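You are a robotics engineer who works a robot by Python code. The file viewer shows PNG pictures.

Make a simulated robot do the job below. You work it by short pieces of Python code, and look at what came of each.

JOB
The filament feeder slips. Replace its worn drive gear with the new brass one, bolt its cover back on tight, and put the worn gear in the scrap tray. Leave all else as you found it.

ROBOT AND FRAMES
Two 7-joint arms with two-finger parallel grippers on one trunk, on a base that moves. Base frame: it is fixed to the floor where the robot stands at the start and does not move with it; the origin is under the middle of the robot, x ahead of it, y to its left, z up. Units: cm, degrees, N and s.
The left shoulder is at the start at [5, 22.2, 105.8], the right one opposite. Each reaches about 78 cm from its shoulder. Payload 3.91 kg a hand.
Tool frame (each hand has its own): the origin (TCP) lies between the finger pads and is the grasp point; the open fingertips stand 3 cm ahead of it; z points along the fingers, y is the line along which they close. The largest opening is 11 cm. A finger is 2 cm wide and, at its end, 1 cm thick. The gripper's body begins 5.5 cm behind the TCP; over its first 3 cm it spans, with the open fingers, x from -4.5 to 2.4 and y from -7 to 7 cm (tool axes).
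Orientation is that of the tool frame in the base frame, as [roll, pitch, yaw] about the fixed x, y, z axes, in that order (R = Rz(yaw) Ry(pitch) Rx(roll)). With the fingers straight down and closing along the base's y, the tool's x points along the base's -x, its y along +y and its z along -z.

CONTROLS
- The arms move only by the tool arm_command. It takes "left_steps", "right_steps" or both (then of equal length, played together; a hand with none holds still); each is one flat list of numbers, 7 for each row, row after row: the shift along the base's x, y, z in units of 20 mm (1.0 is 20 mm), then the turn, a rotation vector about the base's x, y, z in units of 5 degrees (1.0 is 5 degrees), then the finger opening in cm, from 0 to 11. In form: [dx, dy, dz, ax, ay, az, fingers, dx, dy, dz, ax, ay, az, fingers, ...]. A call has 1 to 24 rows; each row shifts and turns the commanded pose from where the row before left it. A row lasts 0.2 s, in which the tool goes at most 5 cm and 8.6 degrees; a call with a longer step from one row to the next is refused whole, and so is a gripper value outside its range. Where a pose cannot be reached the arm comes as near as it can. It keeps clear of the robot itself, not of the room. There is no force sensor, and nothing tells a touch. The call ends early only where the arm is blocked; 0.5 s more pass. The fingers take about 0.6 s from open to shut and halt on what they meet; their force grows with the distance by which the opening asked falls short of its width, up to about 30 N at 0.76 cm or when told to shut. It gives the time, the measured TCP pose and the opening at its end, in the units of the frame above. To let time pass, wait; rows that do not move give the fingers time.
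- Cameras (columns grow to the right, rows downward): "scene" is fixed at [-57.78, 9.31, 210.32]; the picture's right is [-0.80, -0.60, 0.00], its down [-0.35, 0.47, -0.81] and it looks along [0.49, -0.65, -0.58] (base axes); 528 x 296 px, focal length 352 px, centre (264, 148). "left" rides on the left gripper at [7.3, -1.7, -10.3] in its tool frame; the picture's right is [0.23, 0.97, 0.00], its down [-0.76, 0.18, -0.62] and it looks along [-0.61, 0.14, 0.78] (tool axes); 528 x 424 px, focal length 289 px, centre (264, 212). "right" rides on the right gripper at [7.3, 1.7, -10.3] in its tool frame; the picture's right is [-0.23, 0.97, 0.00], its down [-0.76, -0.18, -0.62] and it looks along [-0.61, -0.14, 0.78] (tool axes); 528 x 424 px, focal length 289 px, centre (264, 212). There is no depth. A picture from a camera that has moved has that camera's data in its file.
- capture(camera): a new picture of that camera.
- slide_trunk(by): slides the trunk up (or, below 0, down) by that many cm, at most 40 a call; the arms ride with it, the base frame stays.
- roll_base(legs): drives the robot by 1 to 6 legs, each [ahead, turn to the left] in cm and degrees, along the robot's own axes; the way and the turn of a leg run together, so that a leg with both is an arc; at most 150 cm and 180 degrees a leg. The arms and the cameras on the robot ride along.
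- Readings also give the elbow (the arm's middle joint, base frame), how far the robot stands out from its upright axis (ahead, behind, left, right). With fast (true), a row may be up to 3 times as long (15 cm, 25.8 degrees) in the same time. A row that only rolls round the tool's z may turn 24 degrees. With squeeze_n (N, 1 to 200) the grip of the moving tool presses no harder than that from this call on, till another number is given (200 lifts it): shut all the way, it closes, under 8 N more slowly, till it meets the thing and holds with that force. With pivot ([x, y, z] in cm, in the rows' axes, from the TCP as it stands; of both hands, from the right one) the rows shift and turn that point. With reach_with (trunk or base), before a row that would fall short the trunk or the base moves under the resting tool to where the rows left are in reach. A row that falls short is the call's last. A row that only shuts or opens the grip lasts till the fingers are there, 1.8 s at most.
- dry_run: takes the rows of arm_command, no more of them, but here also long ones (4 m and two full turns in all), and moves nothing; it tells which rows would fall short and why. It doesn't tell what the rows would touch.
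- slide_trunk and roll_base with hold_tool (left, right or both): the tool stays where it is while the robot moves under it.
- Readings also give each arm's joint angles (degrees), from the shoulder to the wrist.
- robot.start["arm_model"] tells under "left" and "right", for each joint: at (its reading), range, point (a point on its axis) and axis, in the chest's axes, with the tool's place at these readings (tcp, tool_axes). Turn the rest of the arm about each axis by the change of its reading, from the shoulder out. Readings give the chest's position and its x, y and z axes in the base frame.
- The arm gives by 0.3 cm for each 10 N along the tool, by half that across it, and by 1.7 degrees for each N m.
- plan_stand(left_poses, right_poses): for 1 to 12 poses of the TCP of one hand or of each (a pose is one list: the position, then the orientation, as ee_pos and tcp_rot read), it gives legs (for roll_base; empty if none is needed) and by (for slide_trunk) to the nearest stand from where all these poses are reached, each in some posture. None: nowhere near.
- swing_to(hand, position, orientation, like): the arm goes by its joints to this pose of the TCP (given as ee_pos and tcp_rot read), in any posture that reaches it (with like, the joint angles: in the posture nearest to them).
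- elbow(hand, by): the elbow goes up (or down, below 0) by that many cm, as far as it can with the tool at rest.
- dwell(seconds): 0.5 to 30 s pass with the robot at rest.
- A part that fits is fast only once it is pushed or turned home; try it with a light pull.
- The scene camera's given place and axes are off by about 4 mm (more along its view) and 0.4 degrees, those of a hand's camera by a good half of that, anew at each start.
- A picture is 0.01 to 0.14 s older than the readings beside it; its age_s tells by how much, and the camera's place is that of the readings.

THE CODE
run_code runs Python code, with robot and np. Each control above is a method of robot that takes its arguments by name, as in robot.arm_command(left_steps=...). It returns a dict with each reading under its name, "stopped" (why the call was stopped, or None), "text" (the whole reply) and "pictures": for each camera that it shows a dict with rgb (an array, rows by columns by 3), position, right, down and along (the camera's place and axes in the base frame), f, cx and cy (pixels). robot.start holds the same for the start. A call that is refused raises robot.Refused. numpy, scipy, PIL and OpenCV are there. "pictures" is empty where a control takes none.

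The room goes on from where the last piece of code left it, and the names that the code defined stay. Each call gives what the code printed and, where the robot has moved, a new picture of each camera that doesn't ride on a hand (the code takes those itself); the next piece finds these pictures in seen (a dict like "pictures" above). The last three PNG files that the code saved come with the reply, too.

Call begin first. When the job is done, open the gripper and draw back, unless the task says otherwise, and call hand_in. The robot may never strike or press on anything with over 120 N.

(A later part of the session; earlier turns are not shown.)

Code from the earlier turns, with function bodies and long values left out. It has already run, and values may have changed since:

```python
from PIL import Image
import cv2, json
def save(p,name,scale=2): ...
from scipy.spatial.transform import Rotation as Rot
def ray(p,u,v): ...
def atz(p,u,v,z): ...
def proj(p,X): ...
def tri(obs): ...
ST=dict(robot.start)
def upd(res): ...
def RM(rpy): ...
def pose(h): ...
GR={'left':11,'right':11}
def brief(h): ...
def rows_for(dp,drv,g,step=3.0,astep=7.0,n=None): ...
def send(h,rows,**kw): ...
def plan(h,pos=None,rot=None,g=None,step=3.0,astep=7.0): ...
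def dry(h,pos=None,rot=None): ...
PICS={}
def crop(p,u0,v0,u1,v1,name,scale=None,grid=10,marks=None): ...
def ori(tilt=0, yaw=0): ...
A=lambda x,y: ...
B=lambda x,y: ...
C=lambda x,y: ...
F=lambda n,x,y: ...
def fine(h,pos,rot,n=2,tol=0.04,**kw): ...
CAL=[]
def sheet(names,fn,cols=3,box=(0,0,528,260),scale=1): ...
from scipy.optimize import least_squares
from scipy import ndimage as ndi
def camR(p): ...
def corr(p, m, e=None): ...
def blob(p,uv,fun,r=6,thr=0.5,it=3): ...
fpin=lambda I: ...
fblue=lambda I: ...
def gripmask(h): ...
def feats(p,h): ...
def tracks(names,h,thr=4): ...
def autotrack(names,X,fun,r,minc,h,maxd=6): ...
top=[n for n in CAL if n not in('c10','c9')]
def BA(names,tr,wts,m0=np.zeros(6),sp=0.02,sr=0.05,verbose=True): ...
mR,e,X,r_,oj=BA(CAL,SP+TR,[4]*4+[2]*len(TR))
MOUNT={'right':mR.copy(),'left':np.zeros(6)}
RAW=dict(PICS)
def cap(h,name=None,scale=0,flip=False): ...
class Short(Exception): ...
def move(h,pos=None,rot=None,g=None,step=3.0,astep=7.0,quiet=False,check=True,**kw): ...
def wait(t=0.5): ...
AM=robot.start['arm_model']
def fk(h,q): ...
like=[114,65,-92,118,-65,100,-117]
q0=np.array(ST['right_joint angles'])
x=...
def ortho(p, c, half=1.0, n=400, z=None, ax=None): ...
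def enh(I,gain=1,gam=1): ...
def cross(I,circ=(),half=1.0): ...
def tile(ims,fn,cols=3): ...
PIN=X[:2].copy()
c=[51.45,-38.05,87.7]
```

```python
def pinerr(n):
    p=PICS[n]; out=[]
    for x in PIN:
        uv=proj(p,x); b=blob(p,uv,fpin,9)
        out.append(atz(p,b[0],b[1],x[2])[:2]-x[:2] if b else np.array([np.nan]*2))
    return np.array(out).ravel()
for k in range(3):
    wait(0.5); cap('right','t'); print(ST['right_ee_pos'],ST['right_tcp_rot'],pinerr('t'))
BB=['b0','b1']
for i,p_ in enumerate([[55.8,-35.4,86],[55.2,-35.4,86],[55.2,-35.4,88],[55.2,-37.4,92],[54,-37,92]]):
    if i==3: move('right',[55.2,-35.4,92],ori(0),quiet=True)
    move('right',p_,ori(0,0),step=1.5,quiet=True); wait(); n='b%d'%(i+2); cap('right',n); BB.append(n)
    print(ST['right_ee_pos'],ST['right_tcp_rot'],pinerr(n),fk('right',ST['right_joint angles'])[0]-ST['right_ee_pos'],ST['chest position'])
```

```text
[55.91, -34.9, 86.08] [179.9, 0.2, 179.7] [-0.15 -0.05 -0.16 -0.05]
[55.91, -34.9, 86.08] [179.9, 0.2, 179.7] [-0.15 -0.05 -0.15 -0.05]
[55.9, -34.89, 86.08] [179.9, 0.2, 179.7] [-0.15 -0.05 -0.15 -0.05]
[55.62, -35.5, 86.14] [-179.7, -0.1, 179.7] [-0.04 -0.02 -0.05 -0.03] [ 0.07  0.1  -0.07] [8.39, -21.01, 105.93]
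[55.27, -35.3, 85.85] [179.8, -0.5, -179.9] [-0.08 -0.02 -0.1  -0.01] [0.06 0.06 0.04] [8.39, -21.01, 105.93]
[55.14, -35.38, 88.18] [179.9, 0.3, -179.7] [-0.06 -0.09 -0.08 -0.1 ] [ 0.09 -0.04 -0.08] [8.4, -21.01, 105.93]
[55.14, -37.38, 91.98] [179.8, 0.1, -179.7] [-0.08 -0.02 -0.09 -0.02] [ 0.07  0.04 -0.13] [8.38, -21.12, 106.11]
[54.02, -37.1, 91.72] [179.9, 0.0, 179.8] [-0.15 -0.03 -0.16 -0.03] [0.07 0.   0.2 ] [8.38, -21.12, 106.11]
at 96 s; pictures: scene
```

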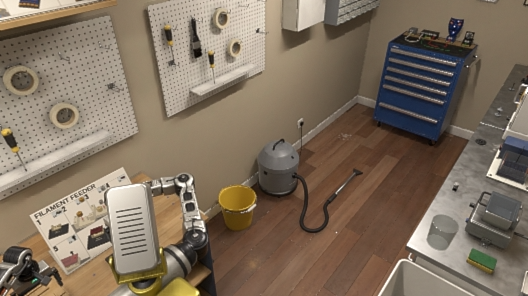

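```python
def rel(h,d=(0,0,0),rv=(0,0,0),n=1,g=None,**kw):
    if g is not None: GR[h]=g
    return send(h,rows_for(d,rv,GR[h],n=n),**kw)
for d in [(0,0,0),(0,0,0),(0.05,0,0),(0.05,0,0),(0.05,0,0),(-0.05,0,0),(-0.05,0,0),(0,0.05,0),(0,0.05,0),(0,-0.1,0),(0,0,-0.1),(0,0,-0.3),(0,0,-0.3),(0,0,0.7),(0,0,0)]:
    rel('right',d); cap('right','t'); pe=pinerr('t'); print(d,ST['right_ee_pos'],ST['right_tcp_rot'],pe,'true xy',np.array(ST['right_ee_pos'][:2])-(pe[:2]+pe[2:])/2)
```

```text
(0, 0, 0) [54.02, -37.1, 91.72] [179.9, 0.0, 179.8] [-0.15 -0.03 -0.16 -0.03] true xy [ 54.18 -37.07]
(0, 0, 0) [54.02, -37.09, 91.72] [179.9, 0.0, 179.8] [-0.15 -0.03 -0.16 -0.03] true xy [ 54.17 -37.06]
(0.05, 0, 0) [54.02, -37.09, 91.72] [179.9, 0.0, 179.8] [-0.15 -0.03 -0.16 -0.03] true xy [ 54.17 -37.06]
(0.05, 0, 0) [54.22, -36.96, 91.83] [179.9, 0.0, 179.8] [-0.1  -0.   -0.12  0.  ] true xy [ 54.33 -36.96]
(0.05, 0, 0) [54.24, -37.03, 91.81] [179.9, 0.0, 179.9] [-0.04  0.   -0.06  0.01] true xy [ 54.29 -37.04]
(-0.05, 0, 0) [54.24, -37.04, 91.8] [179.9, 0.0, 179.8] [-0.05  0.01 -0.06  0.01] true xy [ 54.29 -37.05]
(-0.05, 0, 0) [54.24, -37.04, 91.8] [179.9, 0.0, 179.8] [-0.05  0.01 -0.07  0.01] true xy [ 54.3  -37.05]
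(0, 0.05, 0) [54.13, -37.03, 91.94] [179.9, 0.0, 179.8] [ 0.   -0.02 -0.   -0.03] true xy [ 54.13 -37.  ]
(0, 0.05, 0) [54.07, -36.87, 91.78] [179.9, 0.1, 179.8] [-0.08 -0.05 -0.11 -0.06] true xy [ 54.16 -36.82]
(0, -0.1, 0) [54.18, -37.03, 91.94] [179.9, 0.0, 179.9] [-0.08 -0.07 -0.11 -0.07] true xy [ 54.27 -36.96]
(0, 0, -0.1) [54.11, -36.97, 91.84] [179.9, 0.0, 179.8] [-0.09  0.05 -0.1   0.04] true xy [ 54.2  -37.02]
(0, 0, -0.3) [54.11, -37.0, 91.53] [179.9, 0.0, 179.8] [-0.04  0.05 -0.07  0.05] true xy [ 54.16 -37.05]
(0, 0, -0.3) [54.21, -37.07, 91.04] [179.9, 0.0, 179.8] [0.01 0.11 0.02 0.1 ] true xy [ 54.19 -37.18]
(0, 0, 0.7) [54.14, -36.94, 91.82] [179.9, 0.0, 179.8] [ 0.01  0.01 -0.01  0.01] true xy [ 54.14 -36.95]
(0, 0, 0) [54.15, -36.94, 91.83] [179.9, 0.0, 179.8] [-0.    0.01 -0.01  0.01] true xy [ 54.16 -36.95]
at 102 s; pictures: scene
```

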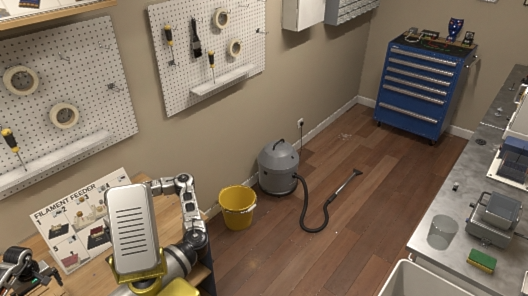

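```python
np.set_printoptions(precision=3,suppress=True)
for n in CAL+BB:
    p=RAW[n]; R=RM(p['rot']); print(n,R.inv().apply(p['position']-p['tcp']),(R.inv()*Rot.from_matrix(camR(p))).as_euler('xyz',degrees=True))
for d in [(0,0,0),(0.05,0,0),(0.05,0,0),(0.05,0,0),(0.05,0,0),(-0.05,0,0),(-0.05,0,0),(-0.05,0,0),(-0.05,0,0),(0,0.05,0),(0,0.05,0),(0,0.05,0),(0,-0.05,0),(0,-0.05,0),(0,-0.05,0)]:
    rel('right',d); p=cap('right','t'); pe=pinerr('t'); uv=[blob(p,proj(p,x),fpin,9)[:2] for x in PIN]
    print(d,ST['right_ee_pos'],p['position'],'cam true',p['position'][:2]-(pe[:2]+pe[2:])/2,np.mean(uv,0),ST['right_joint angles'])
```

```text
c0 [  7.086   1.837 -10.427] [-38.627   0.067 103.219]
c1 [  7.209   1.929 -10.229] [-38.477  -0.038 103.08 ]
c2 [  7.42    1.779 -10.313] [-38.561   0.143 103.067]
c3 [  7.427   1.699 -10.29 ] [-38.535  -0.028 103.161]
c4 [  7.488   1.729 -10.25 ] [-38.554  -0.041 103.013]
c5 [  7.311   1.668 -10.28 ] [-38.572   0.114 103.036]
c6 [  7.113   1.638 -10.18 ] [-38.544  -0.029 103.089]
c7 [  7.27    1.806 -10.328] [-38.59    0.04  103.172]
c8 [  7.167   1.604 -10.239] [-38.61    0.006 103.049]
c9 [  7.173   1.846 -10.058] [-38.462   0.031 103.139]
c10 [  7.191   1.66  -10.094] [-38.599   0.09  103.159]
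c11 [  7.167   1.911 -10.354] [-38.592   0.146 103.103]
c12 [  7.175   1.644 -10.376] [-38.657   0.017 103.09 ]
c13 [  7.186   1.797 -10.255] [-38.61   -0.062 103.125]
b0 [  7.264   1.656 -10.19 ] [-38.647   0.035 103.134]
b1 [  7.4     1.652 -10.263] [-38.603   0.038 103.123]
b2 [  7.147   1.739 -10.197] [-38.447   0.029 103.117]
b3 [  7.187   1.718 -10.252] [-38.529   0.048 102.968]
b4 [  7.128   1.625 -10.185] [-38.368  -0.064 103.26 ]
b5 [  7.163   1.843 -10.126] [-38.557  -0.256 103.137]
b6 [  7.276   1.813 -10.417] [-38.606  -0.092 103.106]
(0, 0, 0) [54.15, -36.94, 91.82] [ 46.911 -35.113 102.047] cam true [ 46.911 -35.125] [354.394  78.104] [99.5, 39.6, -93.7, 98.2, -82.5, 91.3, -121.1]
(0.05, 0, 0) [54.15, -36.93, 91.82] [ 46.901 -35.113 102.047] cam true [ 46.91  -35.122] [354.357  78.195] [99.5, 39.6, -93.7, 98.2, -82.5, 91.3, -121.1]
(0.05, 0, 0) [54.49, -37.0, 91.81] [ 46.911 -35.093 102.107] cam true [ 47.052 -35.149] [354.739  74.596] [99.5, 39.5, -93.7, 97.8, -82.5, 91.3, -121.3]
(0.05, 0, 0) [54.48, -36.99, 91.81] [ 46.901 -35.093 102.097] cam true [ 47.043 -35.143] [354.681  74.917] [99.5, 39.5, -93.7, 97.8, -82.5, 91.3, -121.3]
(0.05, 0, 0) [54.43, -37.06, 91.85] [ 47.181 -35.143 102.177] cam true [ 47.076 -35.228] [356.123  73.25 ] [99.5, 39.5, -93.7, 97.7, -82.5, 91.3, -121.5]
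(-0.05, 0, 0) [54.44, -37.07, 91.84] [ 47.181 -35.143 102.177] cam true [ 47.078 -35.233] [356.244  73.182] [99.5, 39.6, -93.7, 97.6, -82.5, 91.3, -121.5]
(-0.05, 0, 0) [54.43, -37.07, 91.84] [ 47.181 -35.153 102.177] cam true [ 47.075 -35.235] [356.3    73.226] [99.5, 39.6, -93.7, 97.7, -82.5, 91.3, -121.5]
(-0.05, 0, 0) [54.2, -37.09, 91.86] [ 46.841 -35.273 102.007] cam true [ 46.98  -35.193] [356.058  76.969] [99.5, 39.7, -93.7, 98.1, -82.5, 91.3, -121.3]
(-0.05, 0, 0) [54.21, -37.09, 91.87] [ 46.851 -35.273 102.017] cam true [ 46.992 -35.197] [356.079  76.58 ] [99.5, 39.7, -93.7, 98.1, -82.5, 91.3, -121.3]
(0, 0.05, 0) [54.24, -36.91, 91.91] [ 46.851 -35.203 101.977] cam true [ 46.946 -35.132] [354.594  78.063] [99.5, 39.7, -93.7, 98.2, -82.5, 91.3, -121.1]
(0, 0.05, 0) [54.24, -36.9, 91.91] [ 46.841 -35.193 101.977] cam true [ 46.943 -35.126] [354.459  78.179] [99.5, 39.6, -93.7, 98.2, -82.5, 91.3, -121.1]
(0, 0.05, 0) [54.22, -36.97, 91.85] [ 46.941 -35.103 102.037] cam true [ 47.033 -35.057] [352.861  76.5  ] [99.5, 39.4, -93.7, 97.9, -82.5, 91.3, -121.2]
(0, -0.05, 0) [54.21, -36.97, 91.84] [ 46.941 -35.113 102.037] cam true [ 47.024 -35.063] [352.961  76.701] [99.5, 39.4, -93.7, 97.9, -82.5, 91.3, -121.2]
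(0, -0.05, 0) [54.16, -37.04, 91.78] [ 46.831 -35.163 102.047] cam true [ 46.937 -35.097] [354.302  78.426] [99.5, 39.6, -93.7, 98.2, -82.5, 91.3, -121.1]
(0, -0.05, 0) [54.17, -37.04, 91.79] [ 46.831 -35.163 102.057] cam true [ 46.94  -35.099] [354.307  78.255] [99.5, 39.6, -93.7, 98.2, -82.5, 91.3, -121.1]
at 107 s; pictures: scene
```

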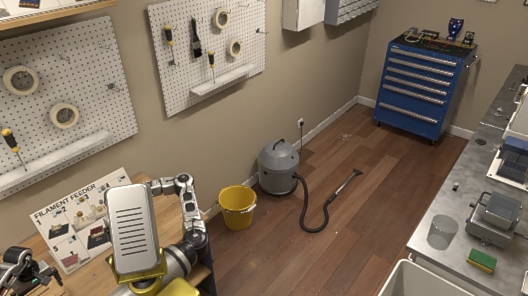

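```python
CMD={h:list(pose(h)) for h in('left','right')}
CMD['right'][0]=np.array([54.22,-36.95,91.83]); CMD['right'][1]=RM([179.9,0,179.85])
LOG={'left':[],'right':[]}
def send(h,rows,pivot=None,**kw):
    res=None; pv=None if pivot is None else np.array(pivot,float)
    for i in range(0,len(rows),24):
        k=dict(kw)
        if pv is not None: k['pivot']=[float(x) for x in pv]
        res=upd(robot.arm_command(**{h+'_steps':[float(x) for r_ in rows[i:i+24] for x in r_]},**k))
        for r_ in rows[i:i+24]:
            dR=Rot.from_rotvec(np.array(r_[3:6])*5,degrees=True); CMD[h][0]=CMD[h][0]+np.array(r_[:3])*2
            if pv is not None: pv2=dR.apply(pv); CMD[h][0]=CMD[h][0]+pv-pv2; pv=pv2
            CMD[h][1]=dR*CMD[h][1]
        if res['stopped'] or 'short' in res['text']: print('STOP',res['text']); break
    LOG[h].append(err(h))
    return res
def err(h):
    p,R=pose(h); return np.r_[p-CMD[h][0],(R*CMD[h][1].inv()).as_rotvec(degrees=True)]
def resync(h,n=6):
    e=np.mean(LOG[h][-n:],0); CMD[h][0]=CMD[h][0]+e[:3]; CMD[h][1]=Rot.from_rotvec(e[3:],degrees=True)*CMD[h][1]; LOG[h].clear(); print('resync',e)
def plan(h,pos=None,rot=None,g=None,step=3.0,astep=7.0):
    p,R=CMD[h]
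    if g is None: g=GR[h]
    dp=np.zeros(3) if pos is None else np.array(pos,float)-p
    if rot is not None and not isinstance(rot,Rot): rot=RM(rot)
    drv=np.zeros(3) if rot is None else (rot*R.inv()).as_rotvec(degrees=True)
    return rows_for(dp,drv,g,step,astep)
def brief(h):
    print(h,ST[h+'_ee_pos'],ST[h+'_tcp_rot'],'open',ST[h+'_opening'],'err',err(h).round(2),'J',ST[h+'_joint angles'],'t',ST['clock'])
move('right',[52,-42,100],ori(0))
LC=[]
views=[([58,3,88],ori(0,0)),([62,4,86],ori(0,0)),([57,4,87],ori(0,50)),([58,3,88],ori(0,100)),([58,3,87],ori(0,150)),([58,4,88],ori(0,200)),([58,3,88],ori(0,250))]
move('left',[57,3,95],ori(0))
for i,(p_,R_) in enumerate(views):
    move('left',p_,R_); wait(); n='k%d'%i; cap('left',n); LC.append(n)
sheet(LC,'a')
```

```text
right [51.67, -42.18, 99.96] [179.8, 0.1, 179.9] open 10.99 err [-0.33 -0.18 -0.04  0.2  -0.1  -0.1 ] J [107.3, 48.1, -88.3, 101.1, -75.7, 101.8, -124.9] t 108.3
left [56.91, 3.17, 94.59] [179.9, -0.1, -180.0] open 11.02 err [-0.09  0.17 -0.41  0.1   0.1  -0.  ] J [103.6, 45.9, -95.5, 89.5, -80.6, 94.5, -136.9] t 109.7
left [58.02, 3.23, 87.83] [179.9, 0.0, -179.9] open 11.02 err [ 0.02  0.23 -0.17  0.1   0.    0.1 ] J [97.3, 45.1, -99.6, 88.2, -84.8, 85.9, -137.8] t 110.9
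left [61.92, 4.21, 85.72] [-180.0, -0.1, -180.0] open 11.02 err [-0.08  0.21 -0.28 -0.    0.1   0.  ] J [94.0, 39.6, -99.5, 75.1, -85.2, 84.2, -145.4] t 112.1
left [56.99, 4.24, 86.82] [179.9, 0.2, -130.2] open 11.02 err [-0.01  0.24 -0.18  0.22 -0.05 -0.2 ] J [98.0, 47.7, -101.8, 91.3, -84.9, 84.2, -87.8] t 114.6
left [57.95, 3.2, 87.76] [179.7, 0.1, -79.9] open 11.02 err [-0.05  0.2  -0.24  0.05  0.31  0.1 ] J [98.6, 44.8, -102.0, 88.2, -83.6, 84.6, -38.0] t 117.1
left [57.91, 3.38, 86.6] [179.6, 0.1, -29.8] open 11.02 err [-0.09  0.38 -0.4  -0.3   0.29  0.2 ] J [97.5, 44.9, -102.3, 88.1, -84.1, 83.3, 12.0] t 119.6
left [58.0, 4.17, 87.73] [179.5, 0.3, 20.2] open 11.02 err [ 0.    0.17 -0.27 -0.57  0.11  0.2 ] J [98.7, 46.3, -102.8, 88.4, -83.4, 83.5, 60.7] t 122.1
left [58.0, 3.21, 87.71] [-179.9, 0.1, 69.9] open 11.02 err [ 0.    0.21 -0.29 -0.06  0.13 -0.1 ] J [98.7, 45.0, -102.9, 88.3, -83.4, 83.4, 111.9] t 124.7
at 125 s; pictures: scene, a.png
```

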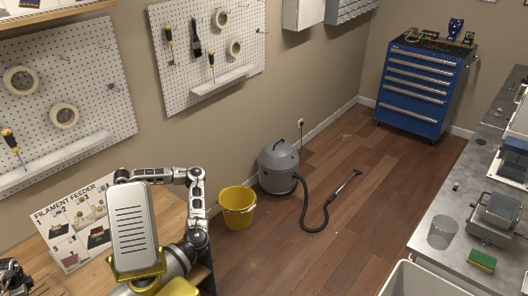

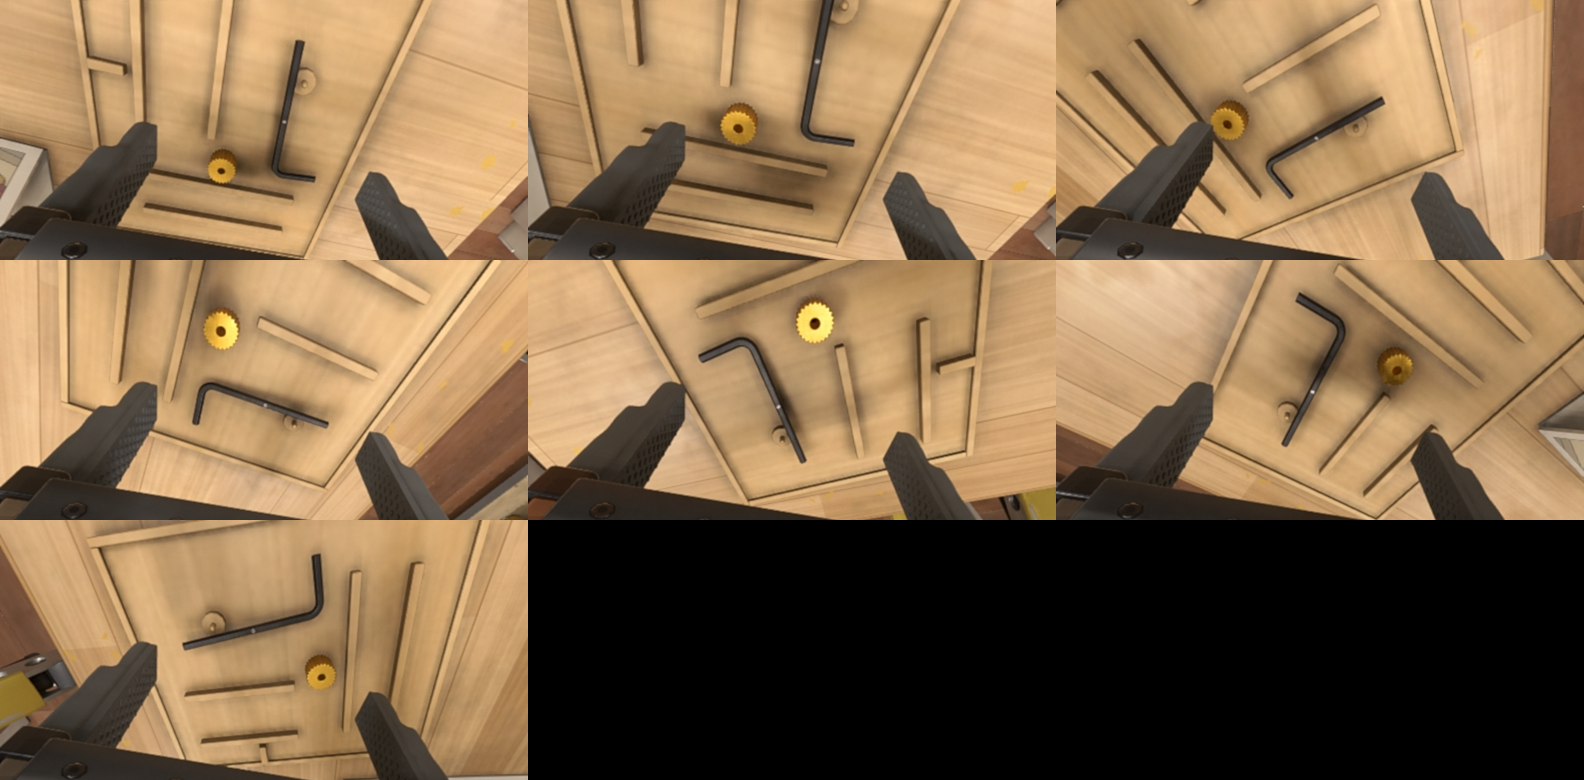

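```python
resync('left',7)
move('left',[58,3,90],ori(0,125),quiet=True); move('left',[58,3,90],ori(0,0),quiet=True)
views=[([55,3,85],ori(25,0)),([57,4,84.5],ori(25,90)),([58,2,93],ori(0,30)),([56,-20,97],ori(0,0)),([52,-29,95],ori(0,0)),([52,-30,94],ori(0,60)),([52,-31,94],ori(15,90))]
for i,(p_,R_) in enumerate(views):
    if i==1: move('left',[56,3,89],ori(10,45),quiet=True)
    if i==3: move('right',[48,-56,100],ori(0))
    move('left',p_,R_); wait(); n='k%d'%(i+7); cap('left',n); LC.append(n)
sheet(LC[7:],'a')
```

```text
resync [-0.03   0.234 -0.261 -0.081  0.126  0.043]
left [54.72, 3.02, 85.13] [179.7, 25.0, 179.9] open 11.02 err [-0.28  0.02  0.13  0.27 -0.    0.03] J [89.5, 59.7, -98.2, 117.4, -116.7, 70.1, -117.0] t 134.3
left [56.74, 3.99, 84.58] [179.6, 25.0, -89.9] open 11.02 err [-0.26 -0.01  0.08 -0.    0.36  0.27] J [89.4, 36.8, -97.4, 90.1, -105.3, 102.4, -37.5] t 138.4
left [57.83, 2.15, 93.17] [179.7, -0.2, -150.1] open 11.02 err [-0.17  0.15  0.17  0.16  0.32 -0.1 ] J [94.5, 43.6, -85.7, 87.4, -86.9, 97.9, -106.4] t 141.2
right [48.2, -56.16, 100.01] [179.8, 0.1, 179.9] open 10.99 err [ 0.2  -0.16  0.01  0.2  -0.1  -0.1 ] J [108.0, 70.9, -87.2, 104.5, -78.9, 107.4, -144.0] t 143.2
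left [55.56, -19.99, 97.04] [179.4, -0.2, 179.9] open 11.02 err [-0.44  0.01  0.04  0.6   0.2  -0.1 ] J [98.7, 10.8, -83.9, 76.6, -83.5, 100.1, -113.8] t 145.2
left [51.77, -28.97, 94.85] [179.4, -0.1, 180.0] open 11.02 err [-0.23  0.03 -0.15  0.6   0.1  -0.  ] J [97.5, -2.7, -84.9, 72.4, -84.3, 97.4, -104.8] t 146.9
left [51.91, -30.02, 94.13] [179.7, 0.1, -119.7] open 11.02 err [-0.09 -0.02  0.13  0.24  0.21  0.3 ] J [97.7, -4.2, -87.0, 70.4, -83.3, 95.1, -45.1] t 149.6
left [51.78, -30.98, 94.16] [179.6, 15.0, -90.0] open 11.02 err [-0.22  0.02  0.16 -0.    0.39  0.1 ] J [101.0, -17.0, -93.0, 54.5, -82.4, 105.4, -19.7] t 151.5
at 152 s; pictures: scene, a.png
```

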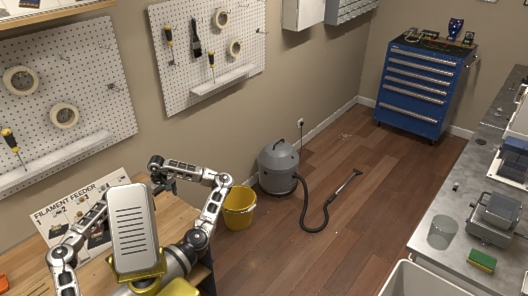

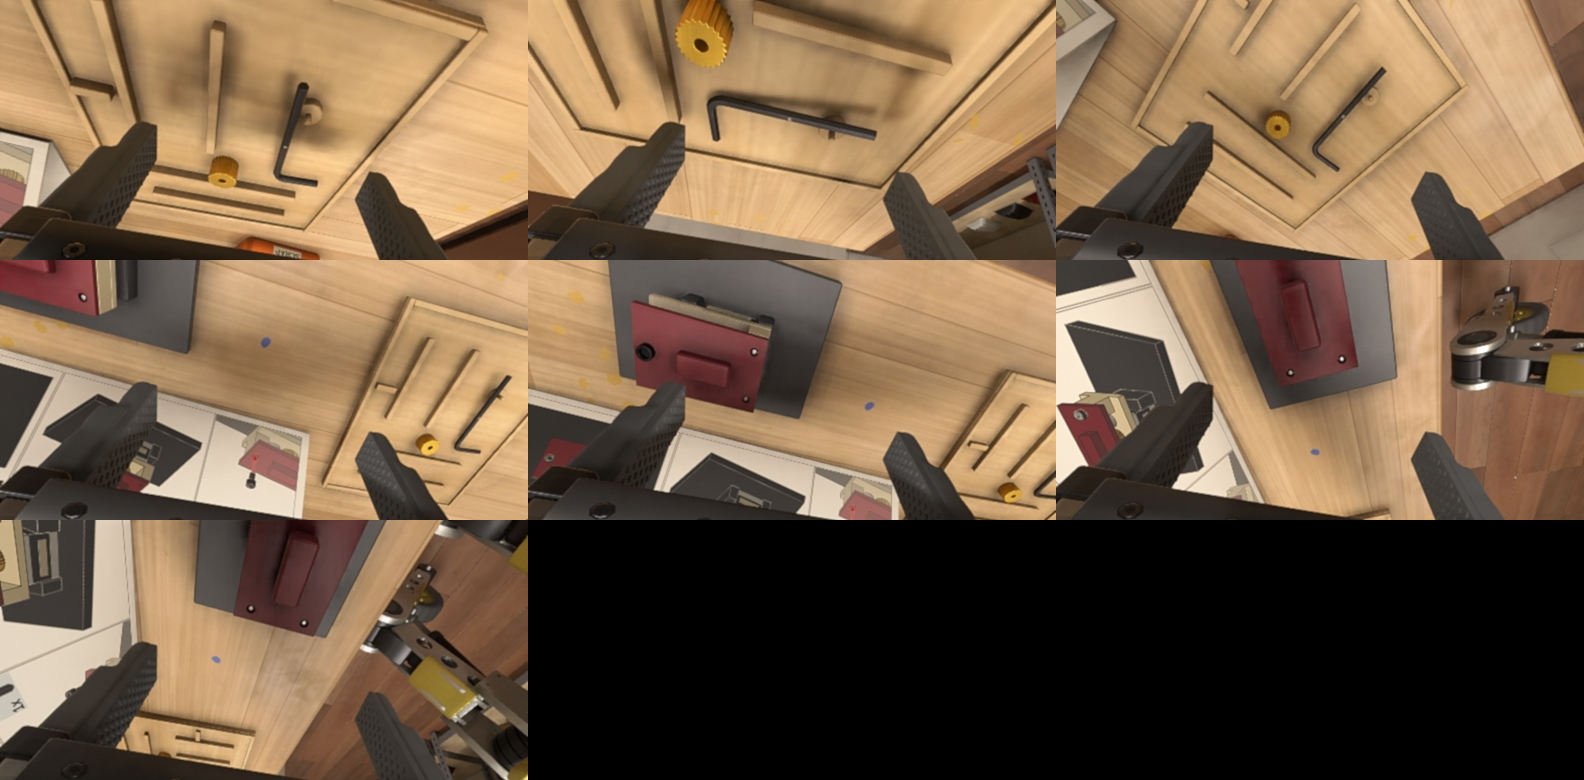

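```python
move('left',[52,-29,97],ori(0,40),quiet=True); move('left',[56,0,95],ori(0,0))
for n in CAL+BB: RAW[n]['h']='right'
for n in CAL+BB+LC: PICS[n]=corr(RAW[n],MOUNT[RAW[n]['h']])
def BA(names,tr,wts,sp=0.06,sr=0.08):
    idx={n:i for i,n in enumerate(names)}; hi=np.array([RAW[n]['h']=='left' for n in names]).astype(int)
    X0=np.array([tri([(PICS[n],u,v) for n,u,v in t])[0] for t in tr])
    oi=np.array([idx[o[0]] for t in tr for o in t]); oj=np.array([j for j,t in enumerate(tr) for o in t]); uv=np.array([o[1:] for t in tr for o in t]); w=np.array(wts)[oj]
    Rs=np.array([camR(RAW[n]) for n in names]); Ps=np.array([RAW[n]['position'] for n in names]); f=np.array([RAW[n]['f'] for n in names]); N=len(names)
    def pr(x):
        m=x[:12].reshape(2,6); e=x[12:12+6*N].reshape(N,6); X=x[12+6*N:].reshape(-1,3); t=m[hi]+e
        P=Ps+np.einsum('nij,nj->ni',Rs,t[:,:3]); R=Rs@Rot.from_rotvec(t[:,3:],degrees=True).as_matrix()
        d=np.einsum('nij,ni->nj',R[oi],X[oj]-P[oi]); return np.array([264,212])+f[oi,None]*d[:,:2]/d[:,2:]-uv,m,e,X
    def fun(x):
        r_,m,e,X=pr(x); r_=r_*w[:,None]; r_=r_/(1+(r_**2).sum(1,keepdims=True)/4)**0.3
        return np.concatenate([r_.ravel(),(e/np.array([sp]*3+[sr]*3)).ravel(),m.ravel()/0.2])
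    x=np.concatenate([MOUNT['right'],MOUNT['left'],np.zeros(6*N),X0.ravel()])
    for it in range(12):
        r0=fun(x); J=np.stack([(fun(x+1e-5*np.eye(1,len(x),k)[0])-r0)/1e-5 for k in range(len(x))],1)
        H=J.T@J; dx=-np.linalg.solve(H+1e-4*np.eye(len(x)),J.T@r0); x=x+dx
        if np.abs(dx[:12+6*N]).max()<5e-4: break
    r_,m,e,X=pr(x); sd=np.sqrt(np.diag(np.linalg.inv(H+1e-6*np.eye(len(x))))[:12])
    print('mount',m,'\nsd',sd.reshape(2,6),'median res',np.median(np.abs(r_)),'e rms',e.std(0))
    return m,e,X,r_,oj
TRR=tracks(CAL+BB,'right'); TRL=tracks(LC,'left',5); print(len(TRR),len(TRL),sum(map(len,TRL)))
fdarkgear=lambda I:-I[...,0]
SP=[autotrack(top+BB,PIN[0],fpin,9,40,'right',8)+autotrack(LC[10:],PIN[0],fpin,7,40,'left'),autotrack(top+BB,PIN[1],fpin,9,40,'right',8)+autotrack(LC[10:],PIN[1],fpin,7,40,'left'),
 autotrack(CAL+BB,[55.57,-19.7,77.95],fblue,11,60,'right')+autotrack(LC,[55.57,-19.7,77.95],fblue,11,60,'left'),
 autotrack(LC[:10],[62.0,0.95,79.8],fdarkgear,6,50,'left',7)]
def fdot(I):
    g=I[...,2]-np.abs(I[...,0]-I[...,2])*3; return np.maximum(g,0)
SP.append(autotrack(LC[:10],[57.68,4.48,79.1],fdot,6,30,'left',7))
print([len(t) for t in SP])
names=CAL+BB+LC
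m,e,X,r_,oj=BA(names,SP+TRR+TRL,[4]*5+[2.5]*(len(TRR)+len(TRL)))
print(X[:5])
for j in range(5): print(np.abs(r_[oj==j]).max(1).round(1))
```

```text
left [55.86, -0.01, 95.34] [-180.0, 0.1, -180.0] open 11.02 err [-0.14 -0.01  0.34 -0.   -0.1   0.  ] J [96.9, 43.3, -84.1, 92.4, -84.6, 100.4, -130.5] t 156.5
226 50 178
[22, 22, 17, 6, 8]
mount [[ 0.088 -0.122  0.07  -0.308  0.037 -0.209]
 [-0.017  0.018 -0.253 -0.169 -0.012 -0.2  ]] 
sd [[0.02  0.046 0.057 0.042 0.05  0.057]
 [0.029 0.056 0.059 0.072 0.065 0.071]] median res 0.14472168146362208 e rms [0.056 0.051 0.047 0.053 0.044 0.035]
[[ 50.07  -31.688  86.998]
 [ 53.254 -31.797  86.987]
 [ 55.516 -19.779  77.982]
 [ 61.756   0.884  80.201]
 [ 57.459   4.378  79.559]]
[0.1 0.1 0.1 0.1 0.1 0.  0.3 0.  0.5 0.  0.1 0.3 0.4 0.1 0.1 0.1 0.1 0.
 0.5 0.  0.1 0.1]
[0.4 0.2 0.2 0.1 0.2 0.  0.1 0.1 0.1 0.1 0.2 0.2 0.  0.  0.  0.1 0.1 0.5
 0.  0.1 0.1 0.1]
[0.1 0.  0.1 0.  0.1 0.  0.2 0.1 0.1 0.2 0.  0.1 0.3 0.1 0.1 0.  0.1]
[0.  0.1 0.  0.5 0.2 0.1]
[0.1 0.2 0.1 0.1 0.1 0.1 0.8 0.2]
at 157 s; pictures: scene
```

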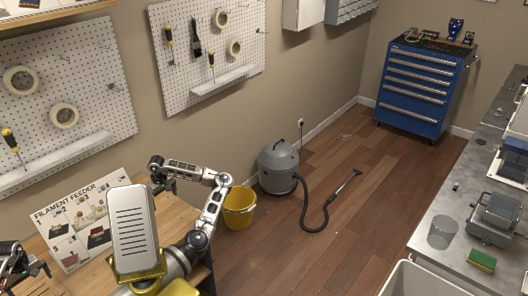

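```python
MOUNT['right'],MOUNT['left']=m[0].copy(),m[1].copy()
for i,n in enumerate(names): PICS[n]=corr(RAW[n],MOUNT[RAW[n]['h']],e[i])
PIN=X[:2].copy(); BLUE=X[2].copy(); GEAR=X[3].copy(); DOT=X[4].copy()
c=[51.44,-38.1,87.7]
ims=[cross(enh(ortho(n,c,0.8,300),3.5),[0.425,0.25],0.8) for n in BB+['c7','c3','c4','c5','c8']]
tile(ims,'a',4)
def grid(I,c,half,step=1.0):
    I=I.copy(); n=I.shape[0]
    for x in np.arange(np.ceil((c[0]-half)/step)*step,c[0]+half,step):
        r_=int(round((c[0]+half-x)/2/half*n)); cv2.line(I,(0,r_),(n,r_),(0,200,0),1); cv2.putText(I,'%g'%round(x,2),(2,r_-2),0,0.35,(0,255,0),1)
    for y in np.arange(np.ceil((c[1]-half)/step)*step,c[1]+half,step):
        q=int(round((c[1]+half-y)/2/half*n)); cv2.line(I,(q,0),(q,n),(0,200,0),1); cv2.putText(I,'%g'%round(y,2),(q+2,10),0,0.35,(0,255,0),1)
    return I
c=[57.5,4,79.2]
tile([grid(enh(ortho(n,c,6,520),1.2),c,6) for n in ['k0','k2','k4','k6','k8','k7']],'b',3)
crop('k8',170,70,370,160,'c')
```

```text
c origin 170 70 scale 5
at 157 s; pictures: a.png, b.png, c.png
```

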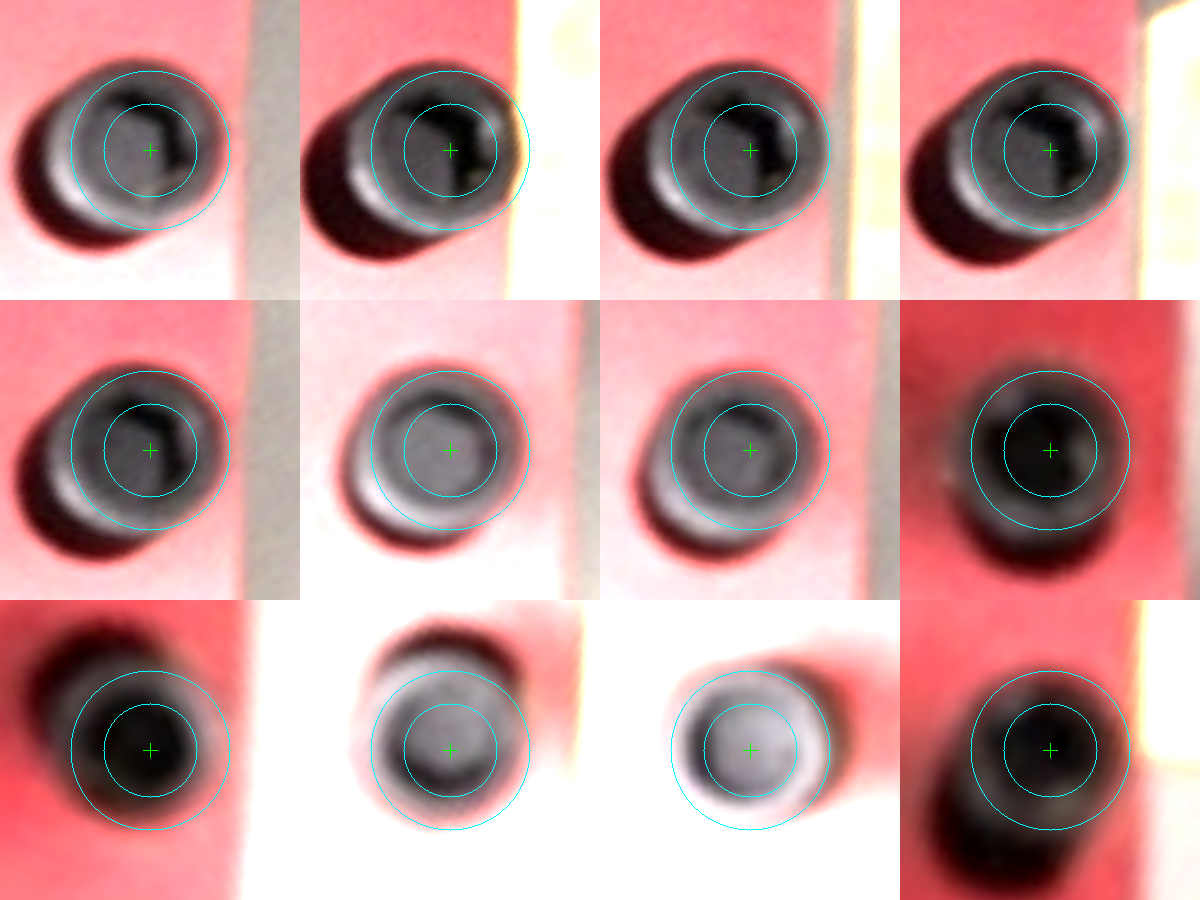

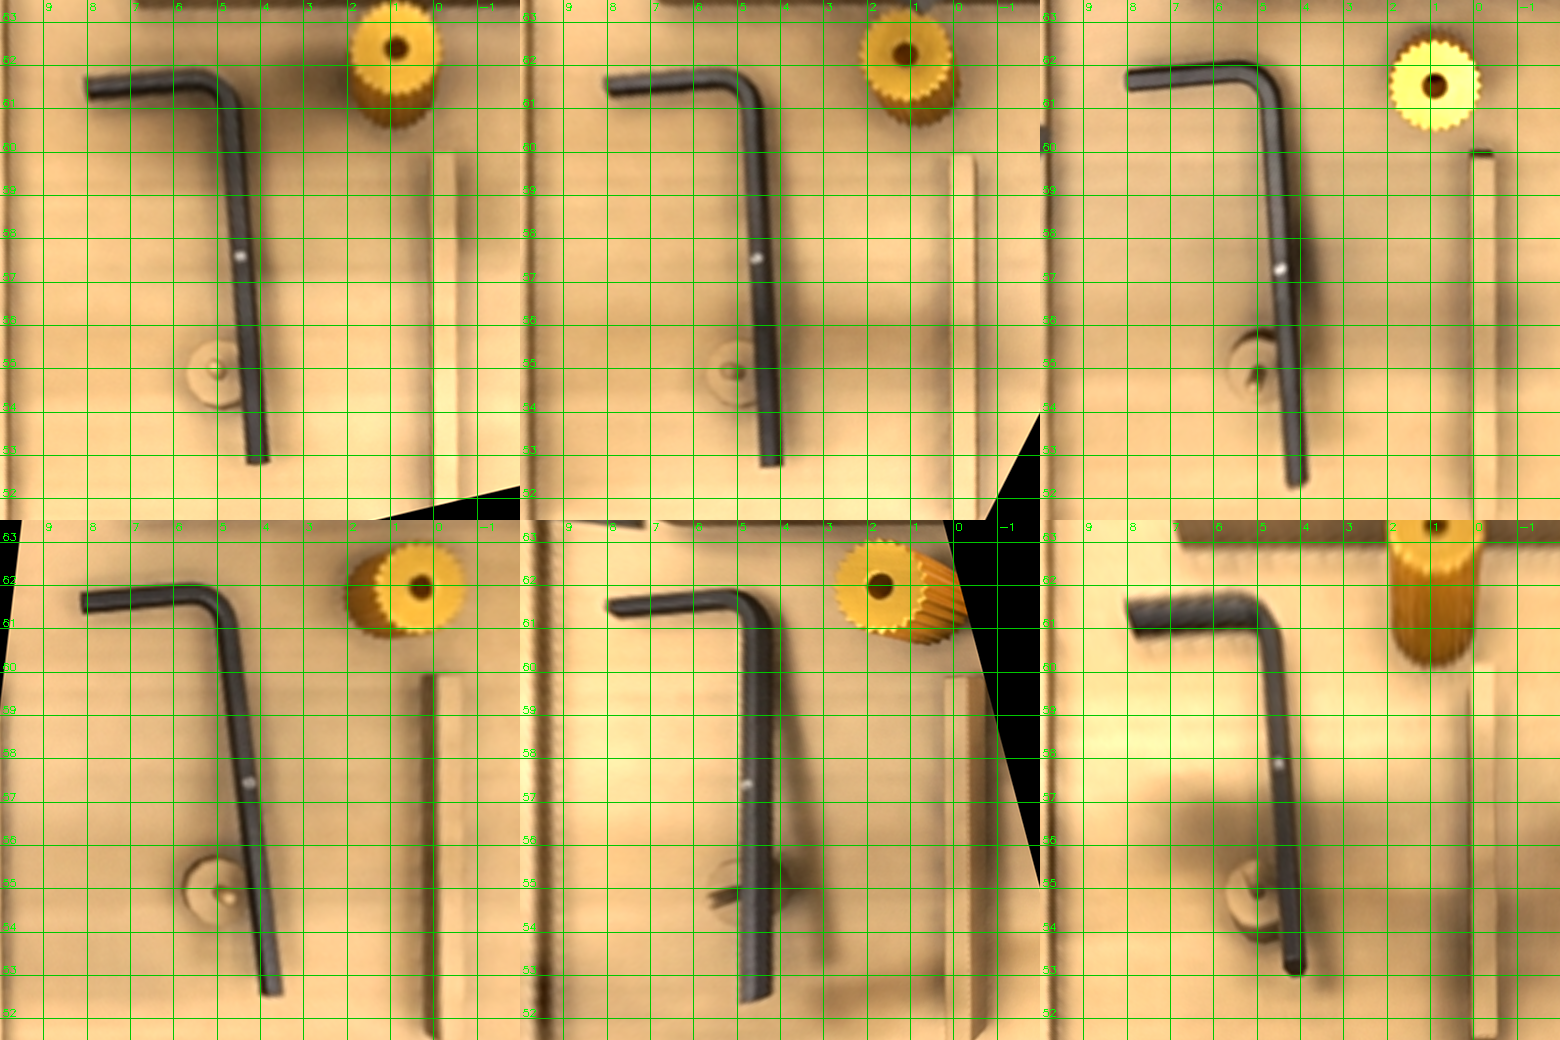

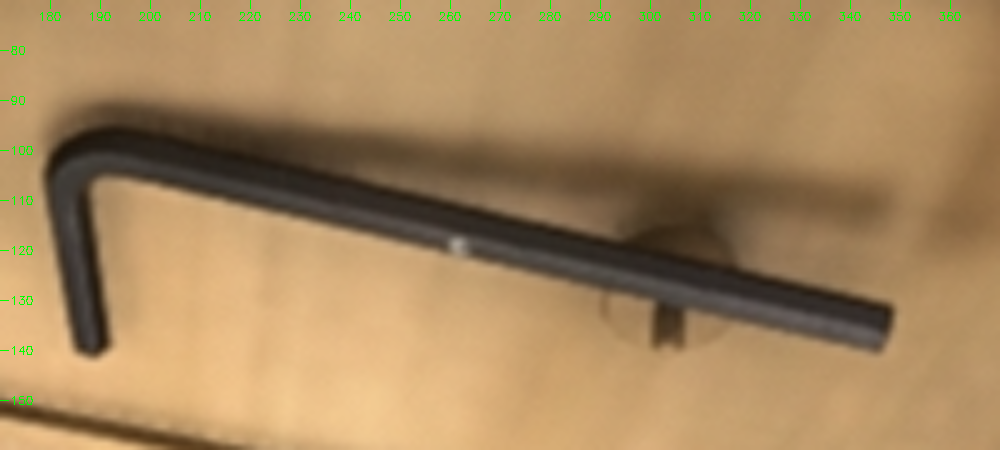

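```python
def samp(img,uv): return ndi.map_coordinates(img,[uv[...,1]-0.5,uv[...,0]-0.5],order=1,mode='nearest')
def band(p,P,T,half=0.6,ch=0,rad=0.23):
    # centre and width (px) of dark band across tangent T at 3D point P
    uv=proj(p,P); t=proj(p,P+0.05*T)-uv; t/=np.linalg.norm(t); nn=np.array([-t[1],t[0]])
    k=p['f']/((P-p['position'])@p['along']); s_=np.linspace(-half*k,half*k,81)
    img=p['rgb'][...,ch].astype(float); pr=np.mean([samp(img,uv+s_[:,None]*nn+o*t) for o in(-1,0,1)],0)
    i0=20+np.argmin(pr[20:61]); lo=pr[i0]; es=[]
    for sg in(-1,1):
        seg=pr[i0::sg]; hi=seg.max()
        if hi-lo<35: return None
        j=np.argmax(seg>lo+0.55*(hi-lo)); th=lo+0.55*(hi-lo); es.append(s_[i0]+sg*(j-1+(th-seg[j-1])/(seg[j]-seg[j-1]))*(s_[1]-s_[0]))
    return uv+nn*np.mean(es),nn,(es[1]-es[0])/k
# key frame: origin at the corner of the centre lines, a along the long arm, b along the short arm
def fitkey(views,O,Rk,sa=np.arange(1.5,8.6,0.7),sb=np.arange(1.3,3.1,0.4),it=3):
    for k in range(it):
        ob=[]
        for n in views:
            p=PICS[n]; M=gripmask(p['h'])
            for loc,T in [([s_,0,0],[1,0,0]) for s_ in sa]+[([0,s_,0],[0,1,0]) for s_ in sb]:
                P=O+Rk.apply(loc); uv=proj(p,P)
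                if not(5<uv[0]<523 and 5<uv[1]<419) or not M[int(uv[1]),int(uv[0])]: continue
                b=band(p,P,Rk.apply(T))
                if b and 0.3<b[2]<0.62: ob.append((p,loc,*b))
        f=lambda x:np.array([(proj(p,O+x[:3]+(Rot.from_rotvec(x[3:],degrees=True)*Rk).apply(loc))-uv)@nn for p,loc,uv,nn,w in ob])
        s_=least_squares(f,np.zeros(6),loss='soft_l1',f_scale=0.3); O=O+s_.x[:3]; Rk=Rot.from_rotvec(s_.x[3:],degrees=True)*Rk
    print('O',O,'a',Rk.apply([1,0,0]),'b',Rk.apply([0,1,0]),'n',len(ob),'res',np.median(np.abs(s_.fun)),'width',np.percentile([o[4] for o in ob],[10,50,90]))
    return O,Rk
def frame(a,b):
    a=np.array(a,float);a/=np.linalg.norm(a);b=np.array(b,float);b-=a*(a@b);b/=np.linalg.norm(b);return Rot.from_matrix(np.stack([a,b,np.cross(a,b)],1))
KO,KR=fitkey(LC[:10],np.array([61.65,4.7,78.8]),frame([-8.85,-.73,1.0],[-.1,3.3,0]))
KEY0=(KO.copy(),KR)
ims=[]
for n in ['k1','k4','k5','k8']:
    a_,b_=KR.apply([1,0,0]),KR.apply([0,1,0])
    ims.append(cross(enh(ortho(n,KO+3.3*b_,0.8,300,ax=(a_,b_)),1.3),[0.23],0.8))
for n in ['k0','k2','k6','k9']:
    ims.append(cross(enh(ortho(n,KO+9*a_,0.8,300,ax=(a_,b_)),1.3),[0.23],0.8))
for n in ['k1','k4','k5','k8']:
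    ims.append(cross(enh(ortho(n,KO,1.6,300,ax=(a_,b_)),2.3),[0.23],1.6))
tile(ims,'b',4)
BOLT=np.array([51.45,-38.04,87.72])
def hexo(I,ang,af,half,c=(0,0)):
    I=I.copy(); n=I.shape[0]; t=np.radians(ang+np.arange(6)*60); r_=af/np.sqrt(3)
    pts=np.stack([n/2-(c[1]+r_*np.sin(t))/half*n/2,n/2-(c[0]+r_*np.cos(t))/half*n/2],1)
    for q in pts: cv2.circle(I,(int(q[0]),int(q[1])),2,(0,255,0),-1)
    return I
avg=lambda ns,c,half,n:np.mean([ortho(k,c,half,n) for k in ns],0)
tile([hexo(cross(enh(avg(ns,BOLT,0.6,500),4.5),[0.45],0.6),0,0.48,0.6) for ns in (['b1','b2','b3'],['b0','b4'],['b5','b6','c4','c5','c11','c12'])],'a',3)
```

```text
O [61.872  4.756 78.909] a [-0.992 -0.087  0.095] b [-0.088  0.996 -0.007] n 144 res 0.10840813782396133 width [0.493 0.548 0.6  ]
at 157 s; pictures: b.png, a.png
```

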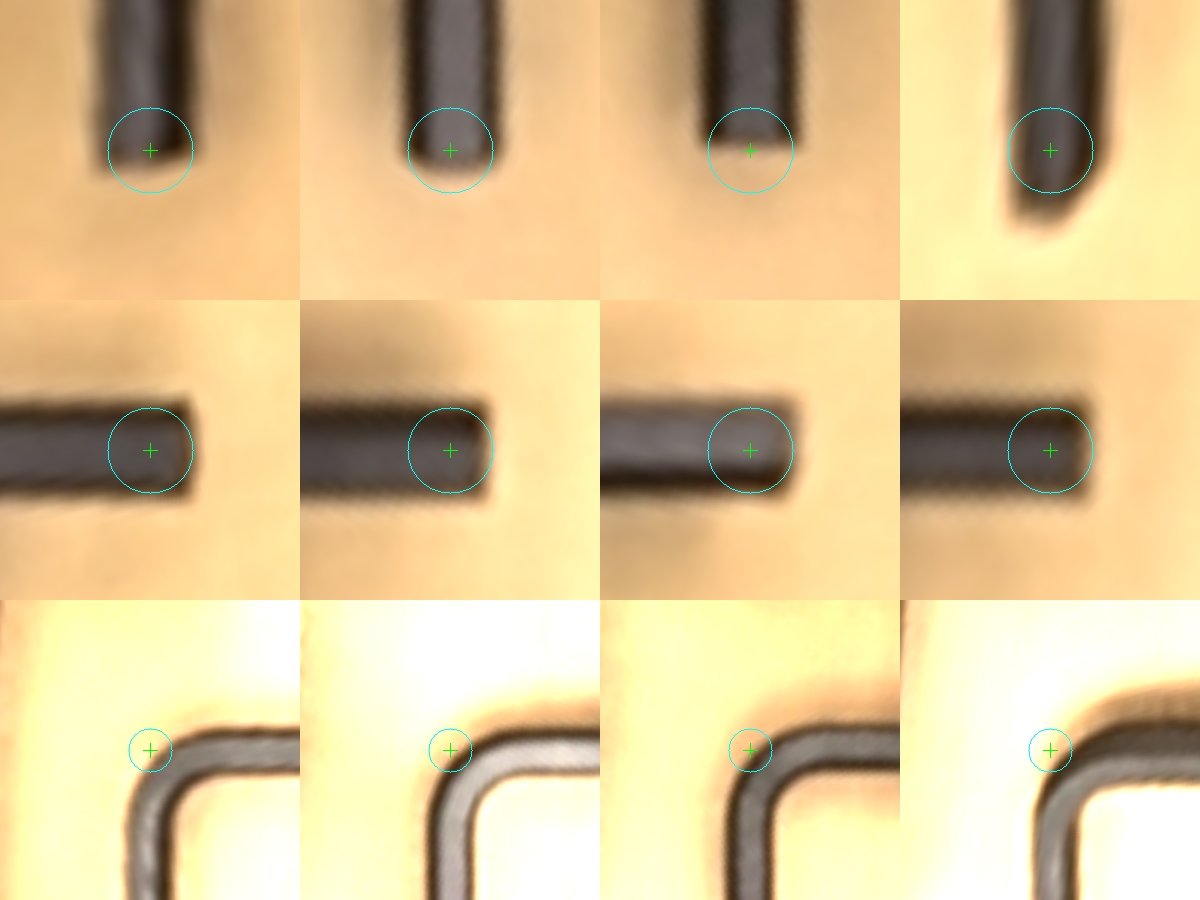

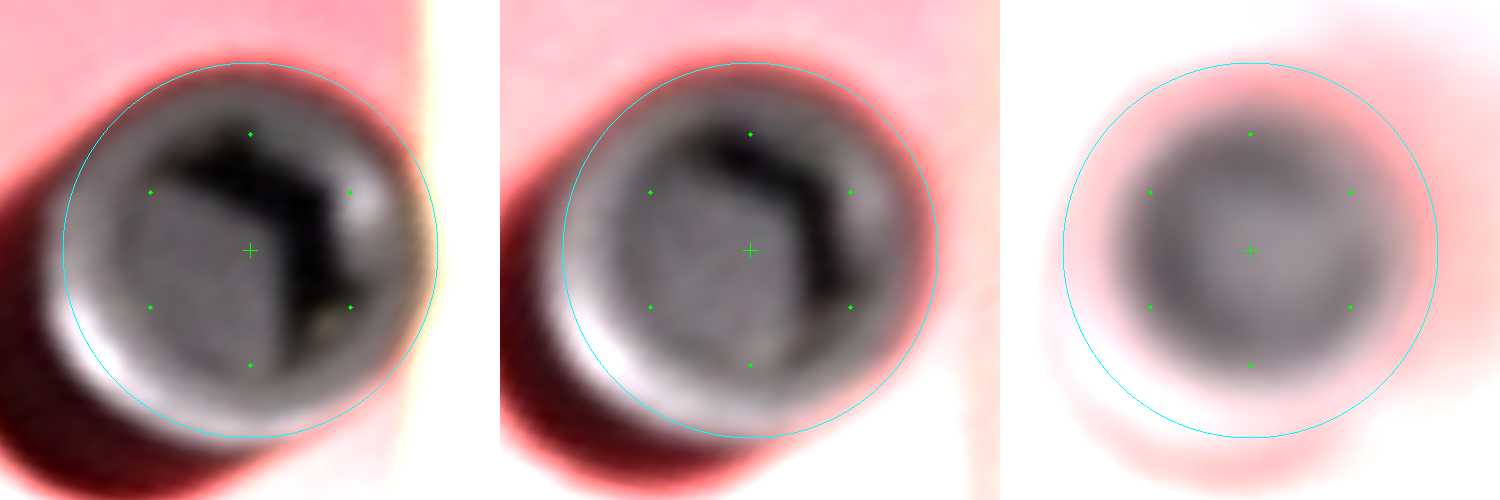

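```python
LA,LB=9.2,3.33
a_,b_,n_=KR.as_matrix().T
G0=KO+4.7*a_-2.55*n_
print(G0,KR.as_euler('xyz',degrees=True))
HB=np.array([49,-24,97.]); KH=frame([-1,0,0],[0,0,-1])
dry('left',HB+KH.apply([4.7,0,-2.55]),KH)
print(HB+KH.apply([4.7,0,-2.55]),KH.as_euler('xyz',degrees=True))
resync('left',2)
move('left',G0-4*n_,KR,g=2.2); move('left',G0-2*n_,KR,step=1); wait()
p=cap('left','g0')
def tcpcam(p):
    # TCP pose implied by the (mount-corrected) camera pose
    h=p['h']; Rc,tc=CAMT[h]; R=Rot.from_matrix(camR(p))*Rc.inv(); return p['position']-R.apply(tc),R
CAMT={}
for h,t0 in (('right',[7.3,1.7,-10.3]),('left',[7.3,-1.7,-10.3])):
    ns=[n for n in names if RAW[n]['h']==h]
    Rn=Rot.concatenate([RM(RAW[n]['rot']).inv()*Rot.from_matrix(camR(RAW[n])) for n in ns]).mean()
    tn=np.mean([RM(RAW[n]['rot']).inv().apply(RAW[n]['position']-RAW[n]['tcp']) for n in ns],0); print(h,tn,Rn.as_euler('xyz',degrees=True))
    CAMT[h]=(Rn*Rot.from_rotvec(MOUNT[h][3:],degrees=True),tn+Rn.apply(MOUNT[h][:3]))
print(CAMT['left'][1],CAMT['right'][1])
T,R=tcpcam(p); o=ST['left_opening']/2
crop(p,180,70,360,230,'a',marks=[T+R.apply([x,y,3]) for x in(-1,1) for y in(-o,o,-o-1,o+1)]+[KO+s_*a_ for s_ in(0,3.7,5.7,LA)])
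```

```text
[57.45   4.386 81.894] [-179.616   -5.448 -175.003]
every row is in reach
[ 44.3  -21.45  97.  ] [ -90.    0. -180.]
resync [-0.185 -0.055  0.22   0.006  0.02  -0.1  ]
left [57.86, 4.75, 85.64] [-179.7, -5.3, -174.9] open 2.19 err [ 0.03  0.3  -0.24  0.1  -0.14  0.1 ] J [86.8, 44.8, -87.7, 82.8, -88.5, 93.6, -137.3] t 157.7
left [57.72, 4.49, 83.74] [-179.8, -5.2, -174.9] open 2.19 err [ 0.08  0.07 -0.14  0.2  -0.23  0.09] J [84.8, 44.9, -88.3, 83.5, -89.8, 91.4, -136.8] t 158.5
right [  7.236   1.743 -10.252] [-38.559   0.009 103.112]
left [  7.32   -1.738 -10.217] [-38.589  -0.037  76.893]
[  7.457  -1.788 -10.425] [  7.266   1.84  -10.122]
a origin 180 70 scale 5
at 159 s; pictures: scene, a.png
```

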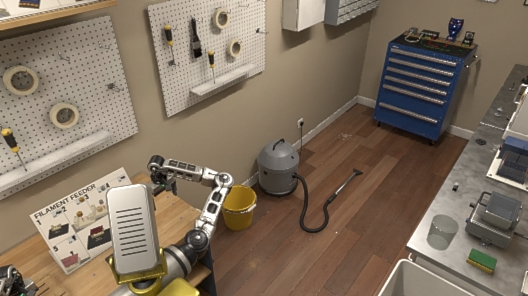

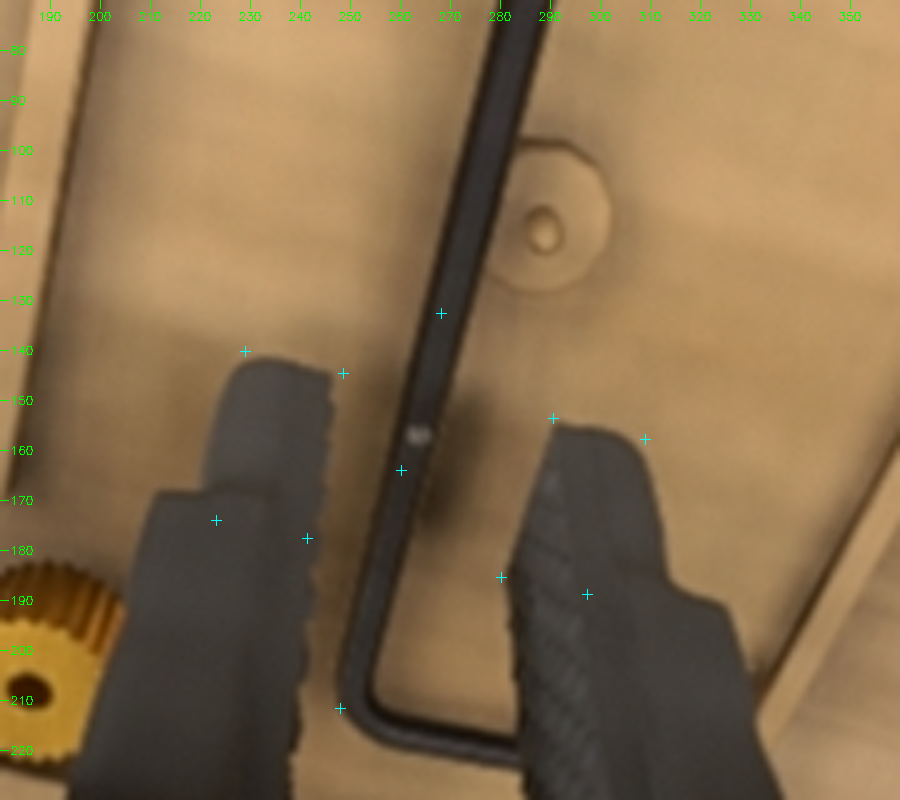

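```python
resync('left',2)
move('left',G0,KR,step=0.7)
def grip(h,g,**kw):
    res=rel(h,g=g,n=1,**kw); rel(h,n=1); brief(h); return res
grip('left',0)
cap('left','g1')
move('left',G0+[0,0,4],KR,step=1); wait()
p=cap('left','g2')
tile([cv2.resize(PICS[n]['rgb'][40:240,180:360],None,fx=4,fy=4,interpolation=cv2.INTER_CUBIC) for n in('g1','g2')],'a',2)
```

```text
resync [ 0.058  0.189 -0.19   0.15  -0.185  0.091]
left [57.42, 4.27, 82.02] [-179.6, -5.6, -175.1] open 2.19 err [-0.03 -0.12  0.13 -0.03  0.15 -0.1 ] J [82.9, 44.8, -88.8, 83.3, -90.4, 89.5, -136.9] t 160.0
left [57.42, 4.27, 82.02] [-179.7, -5.6, -175.1] open 0.47 err [-0.03 -0.12  0.13  0.07  0.16 -0.1 ] J [82.9, 44.8, -88.8, 83.3, -90.5, 89.4, -136.9] t 160.9
left [57.37, 4.26, 86.11] [-179.7, -5.6, -175.1] open 0.47 err [-0.08 -0.13  0.22  0.07  0.16 -0.1 ] J [86.6, 45.1, -87.0, 84.0, -88.3, 94.2, -136.3] t 162.2
at 163 s; pictures: scene, a.png
```

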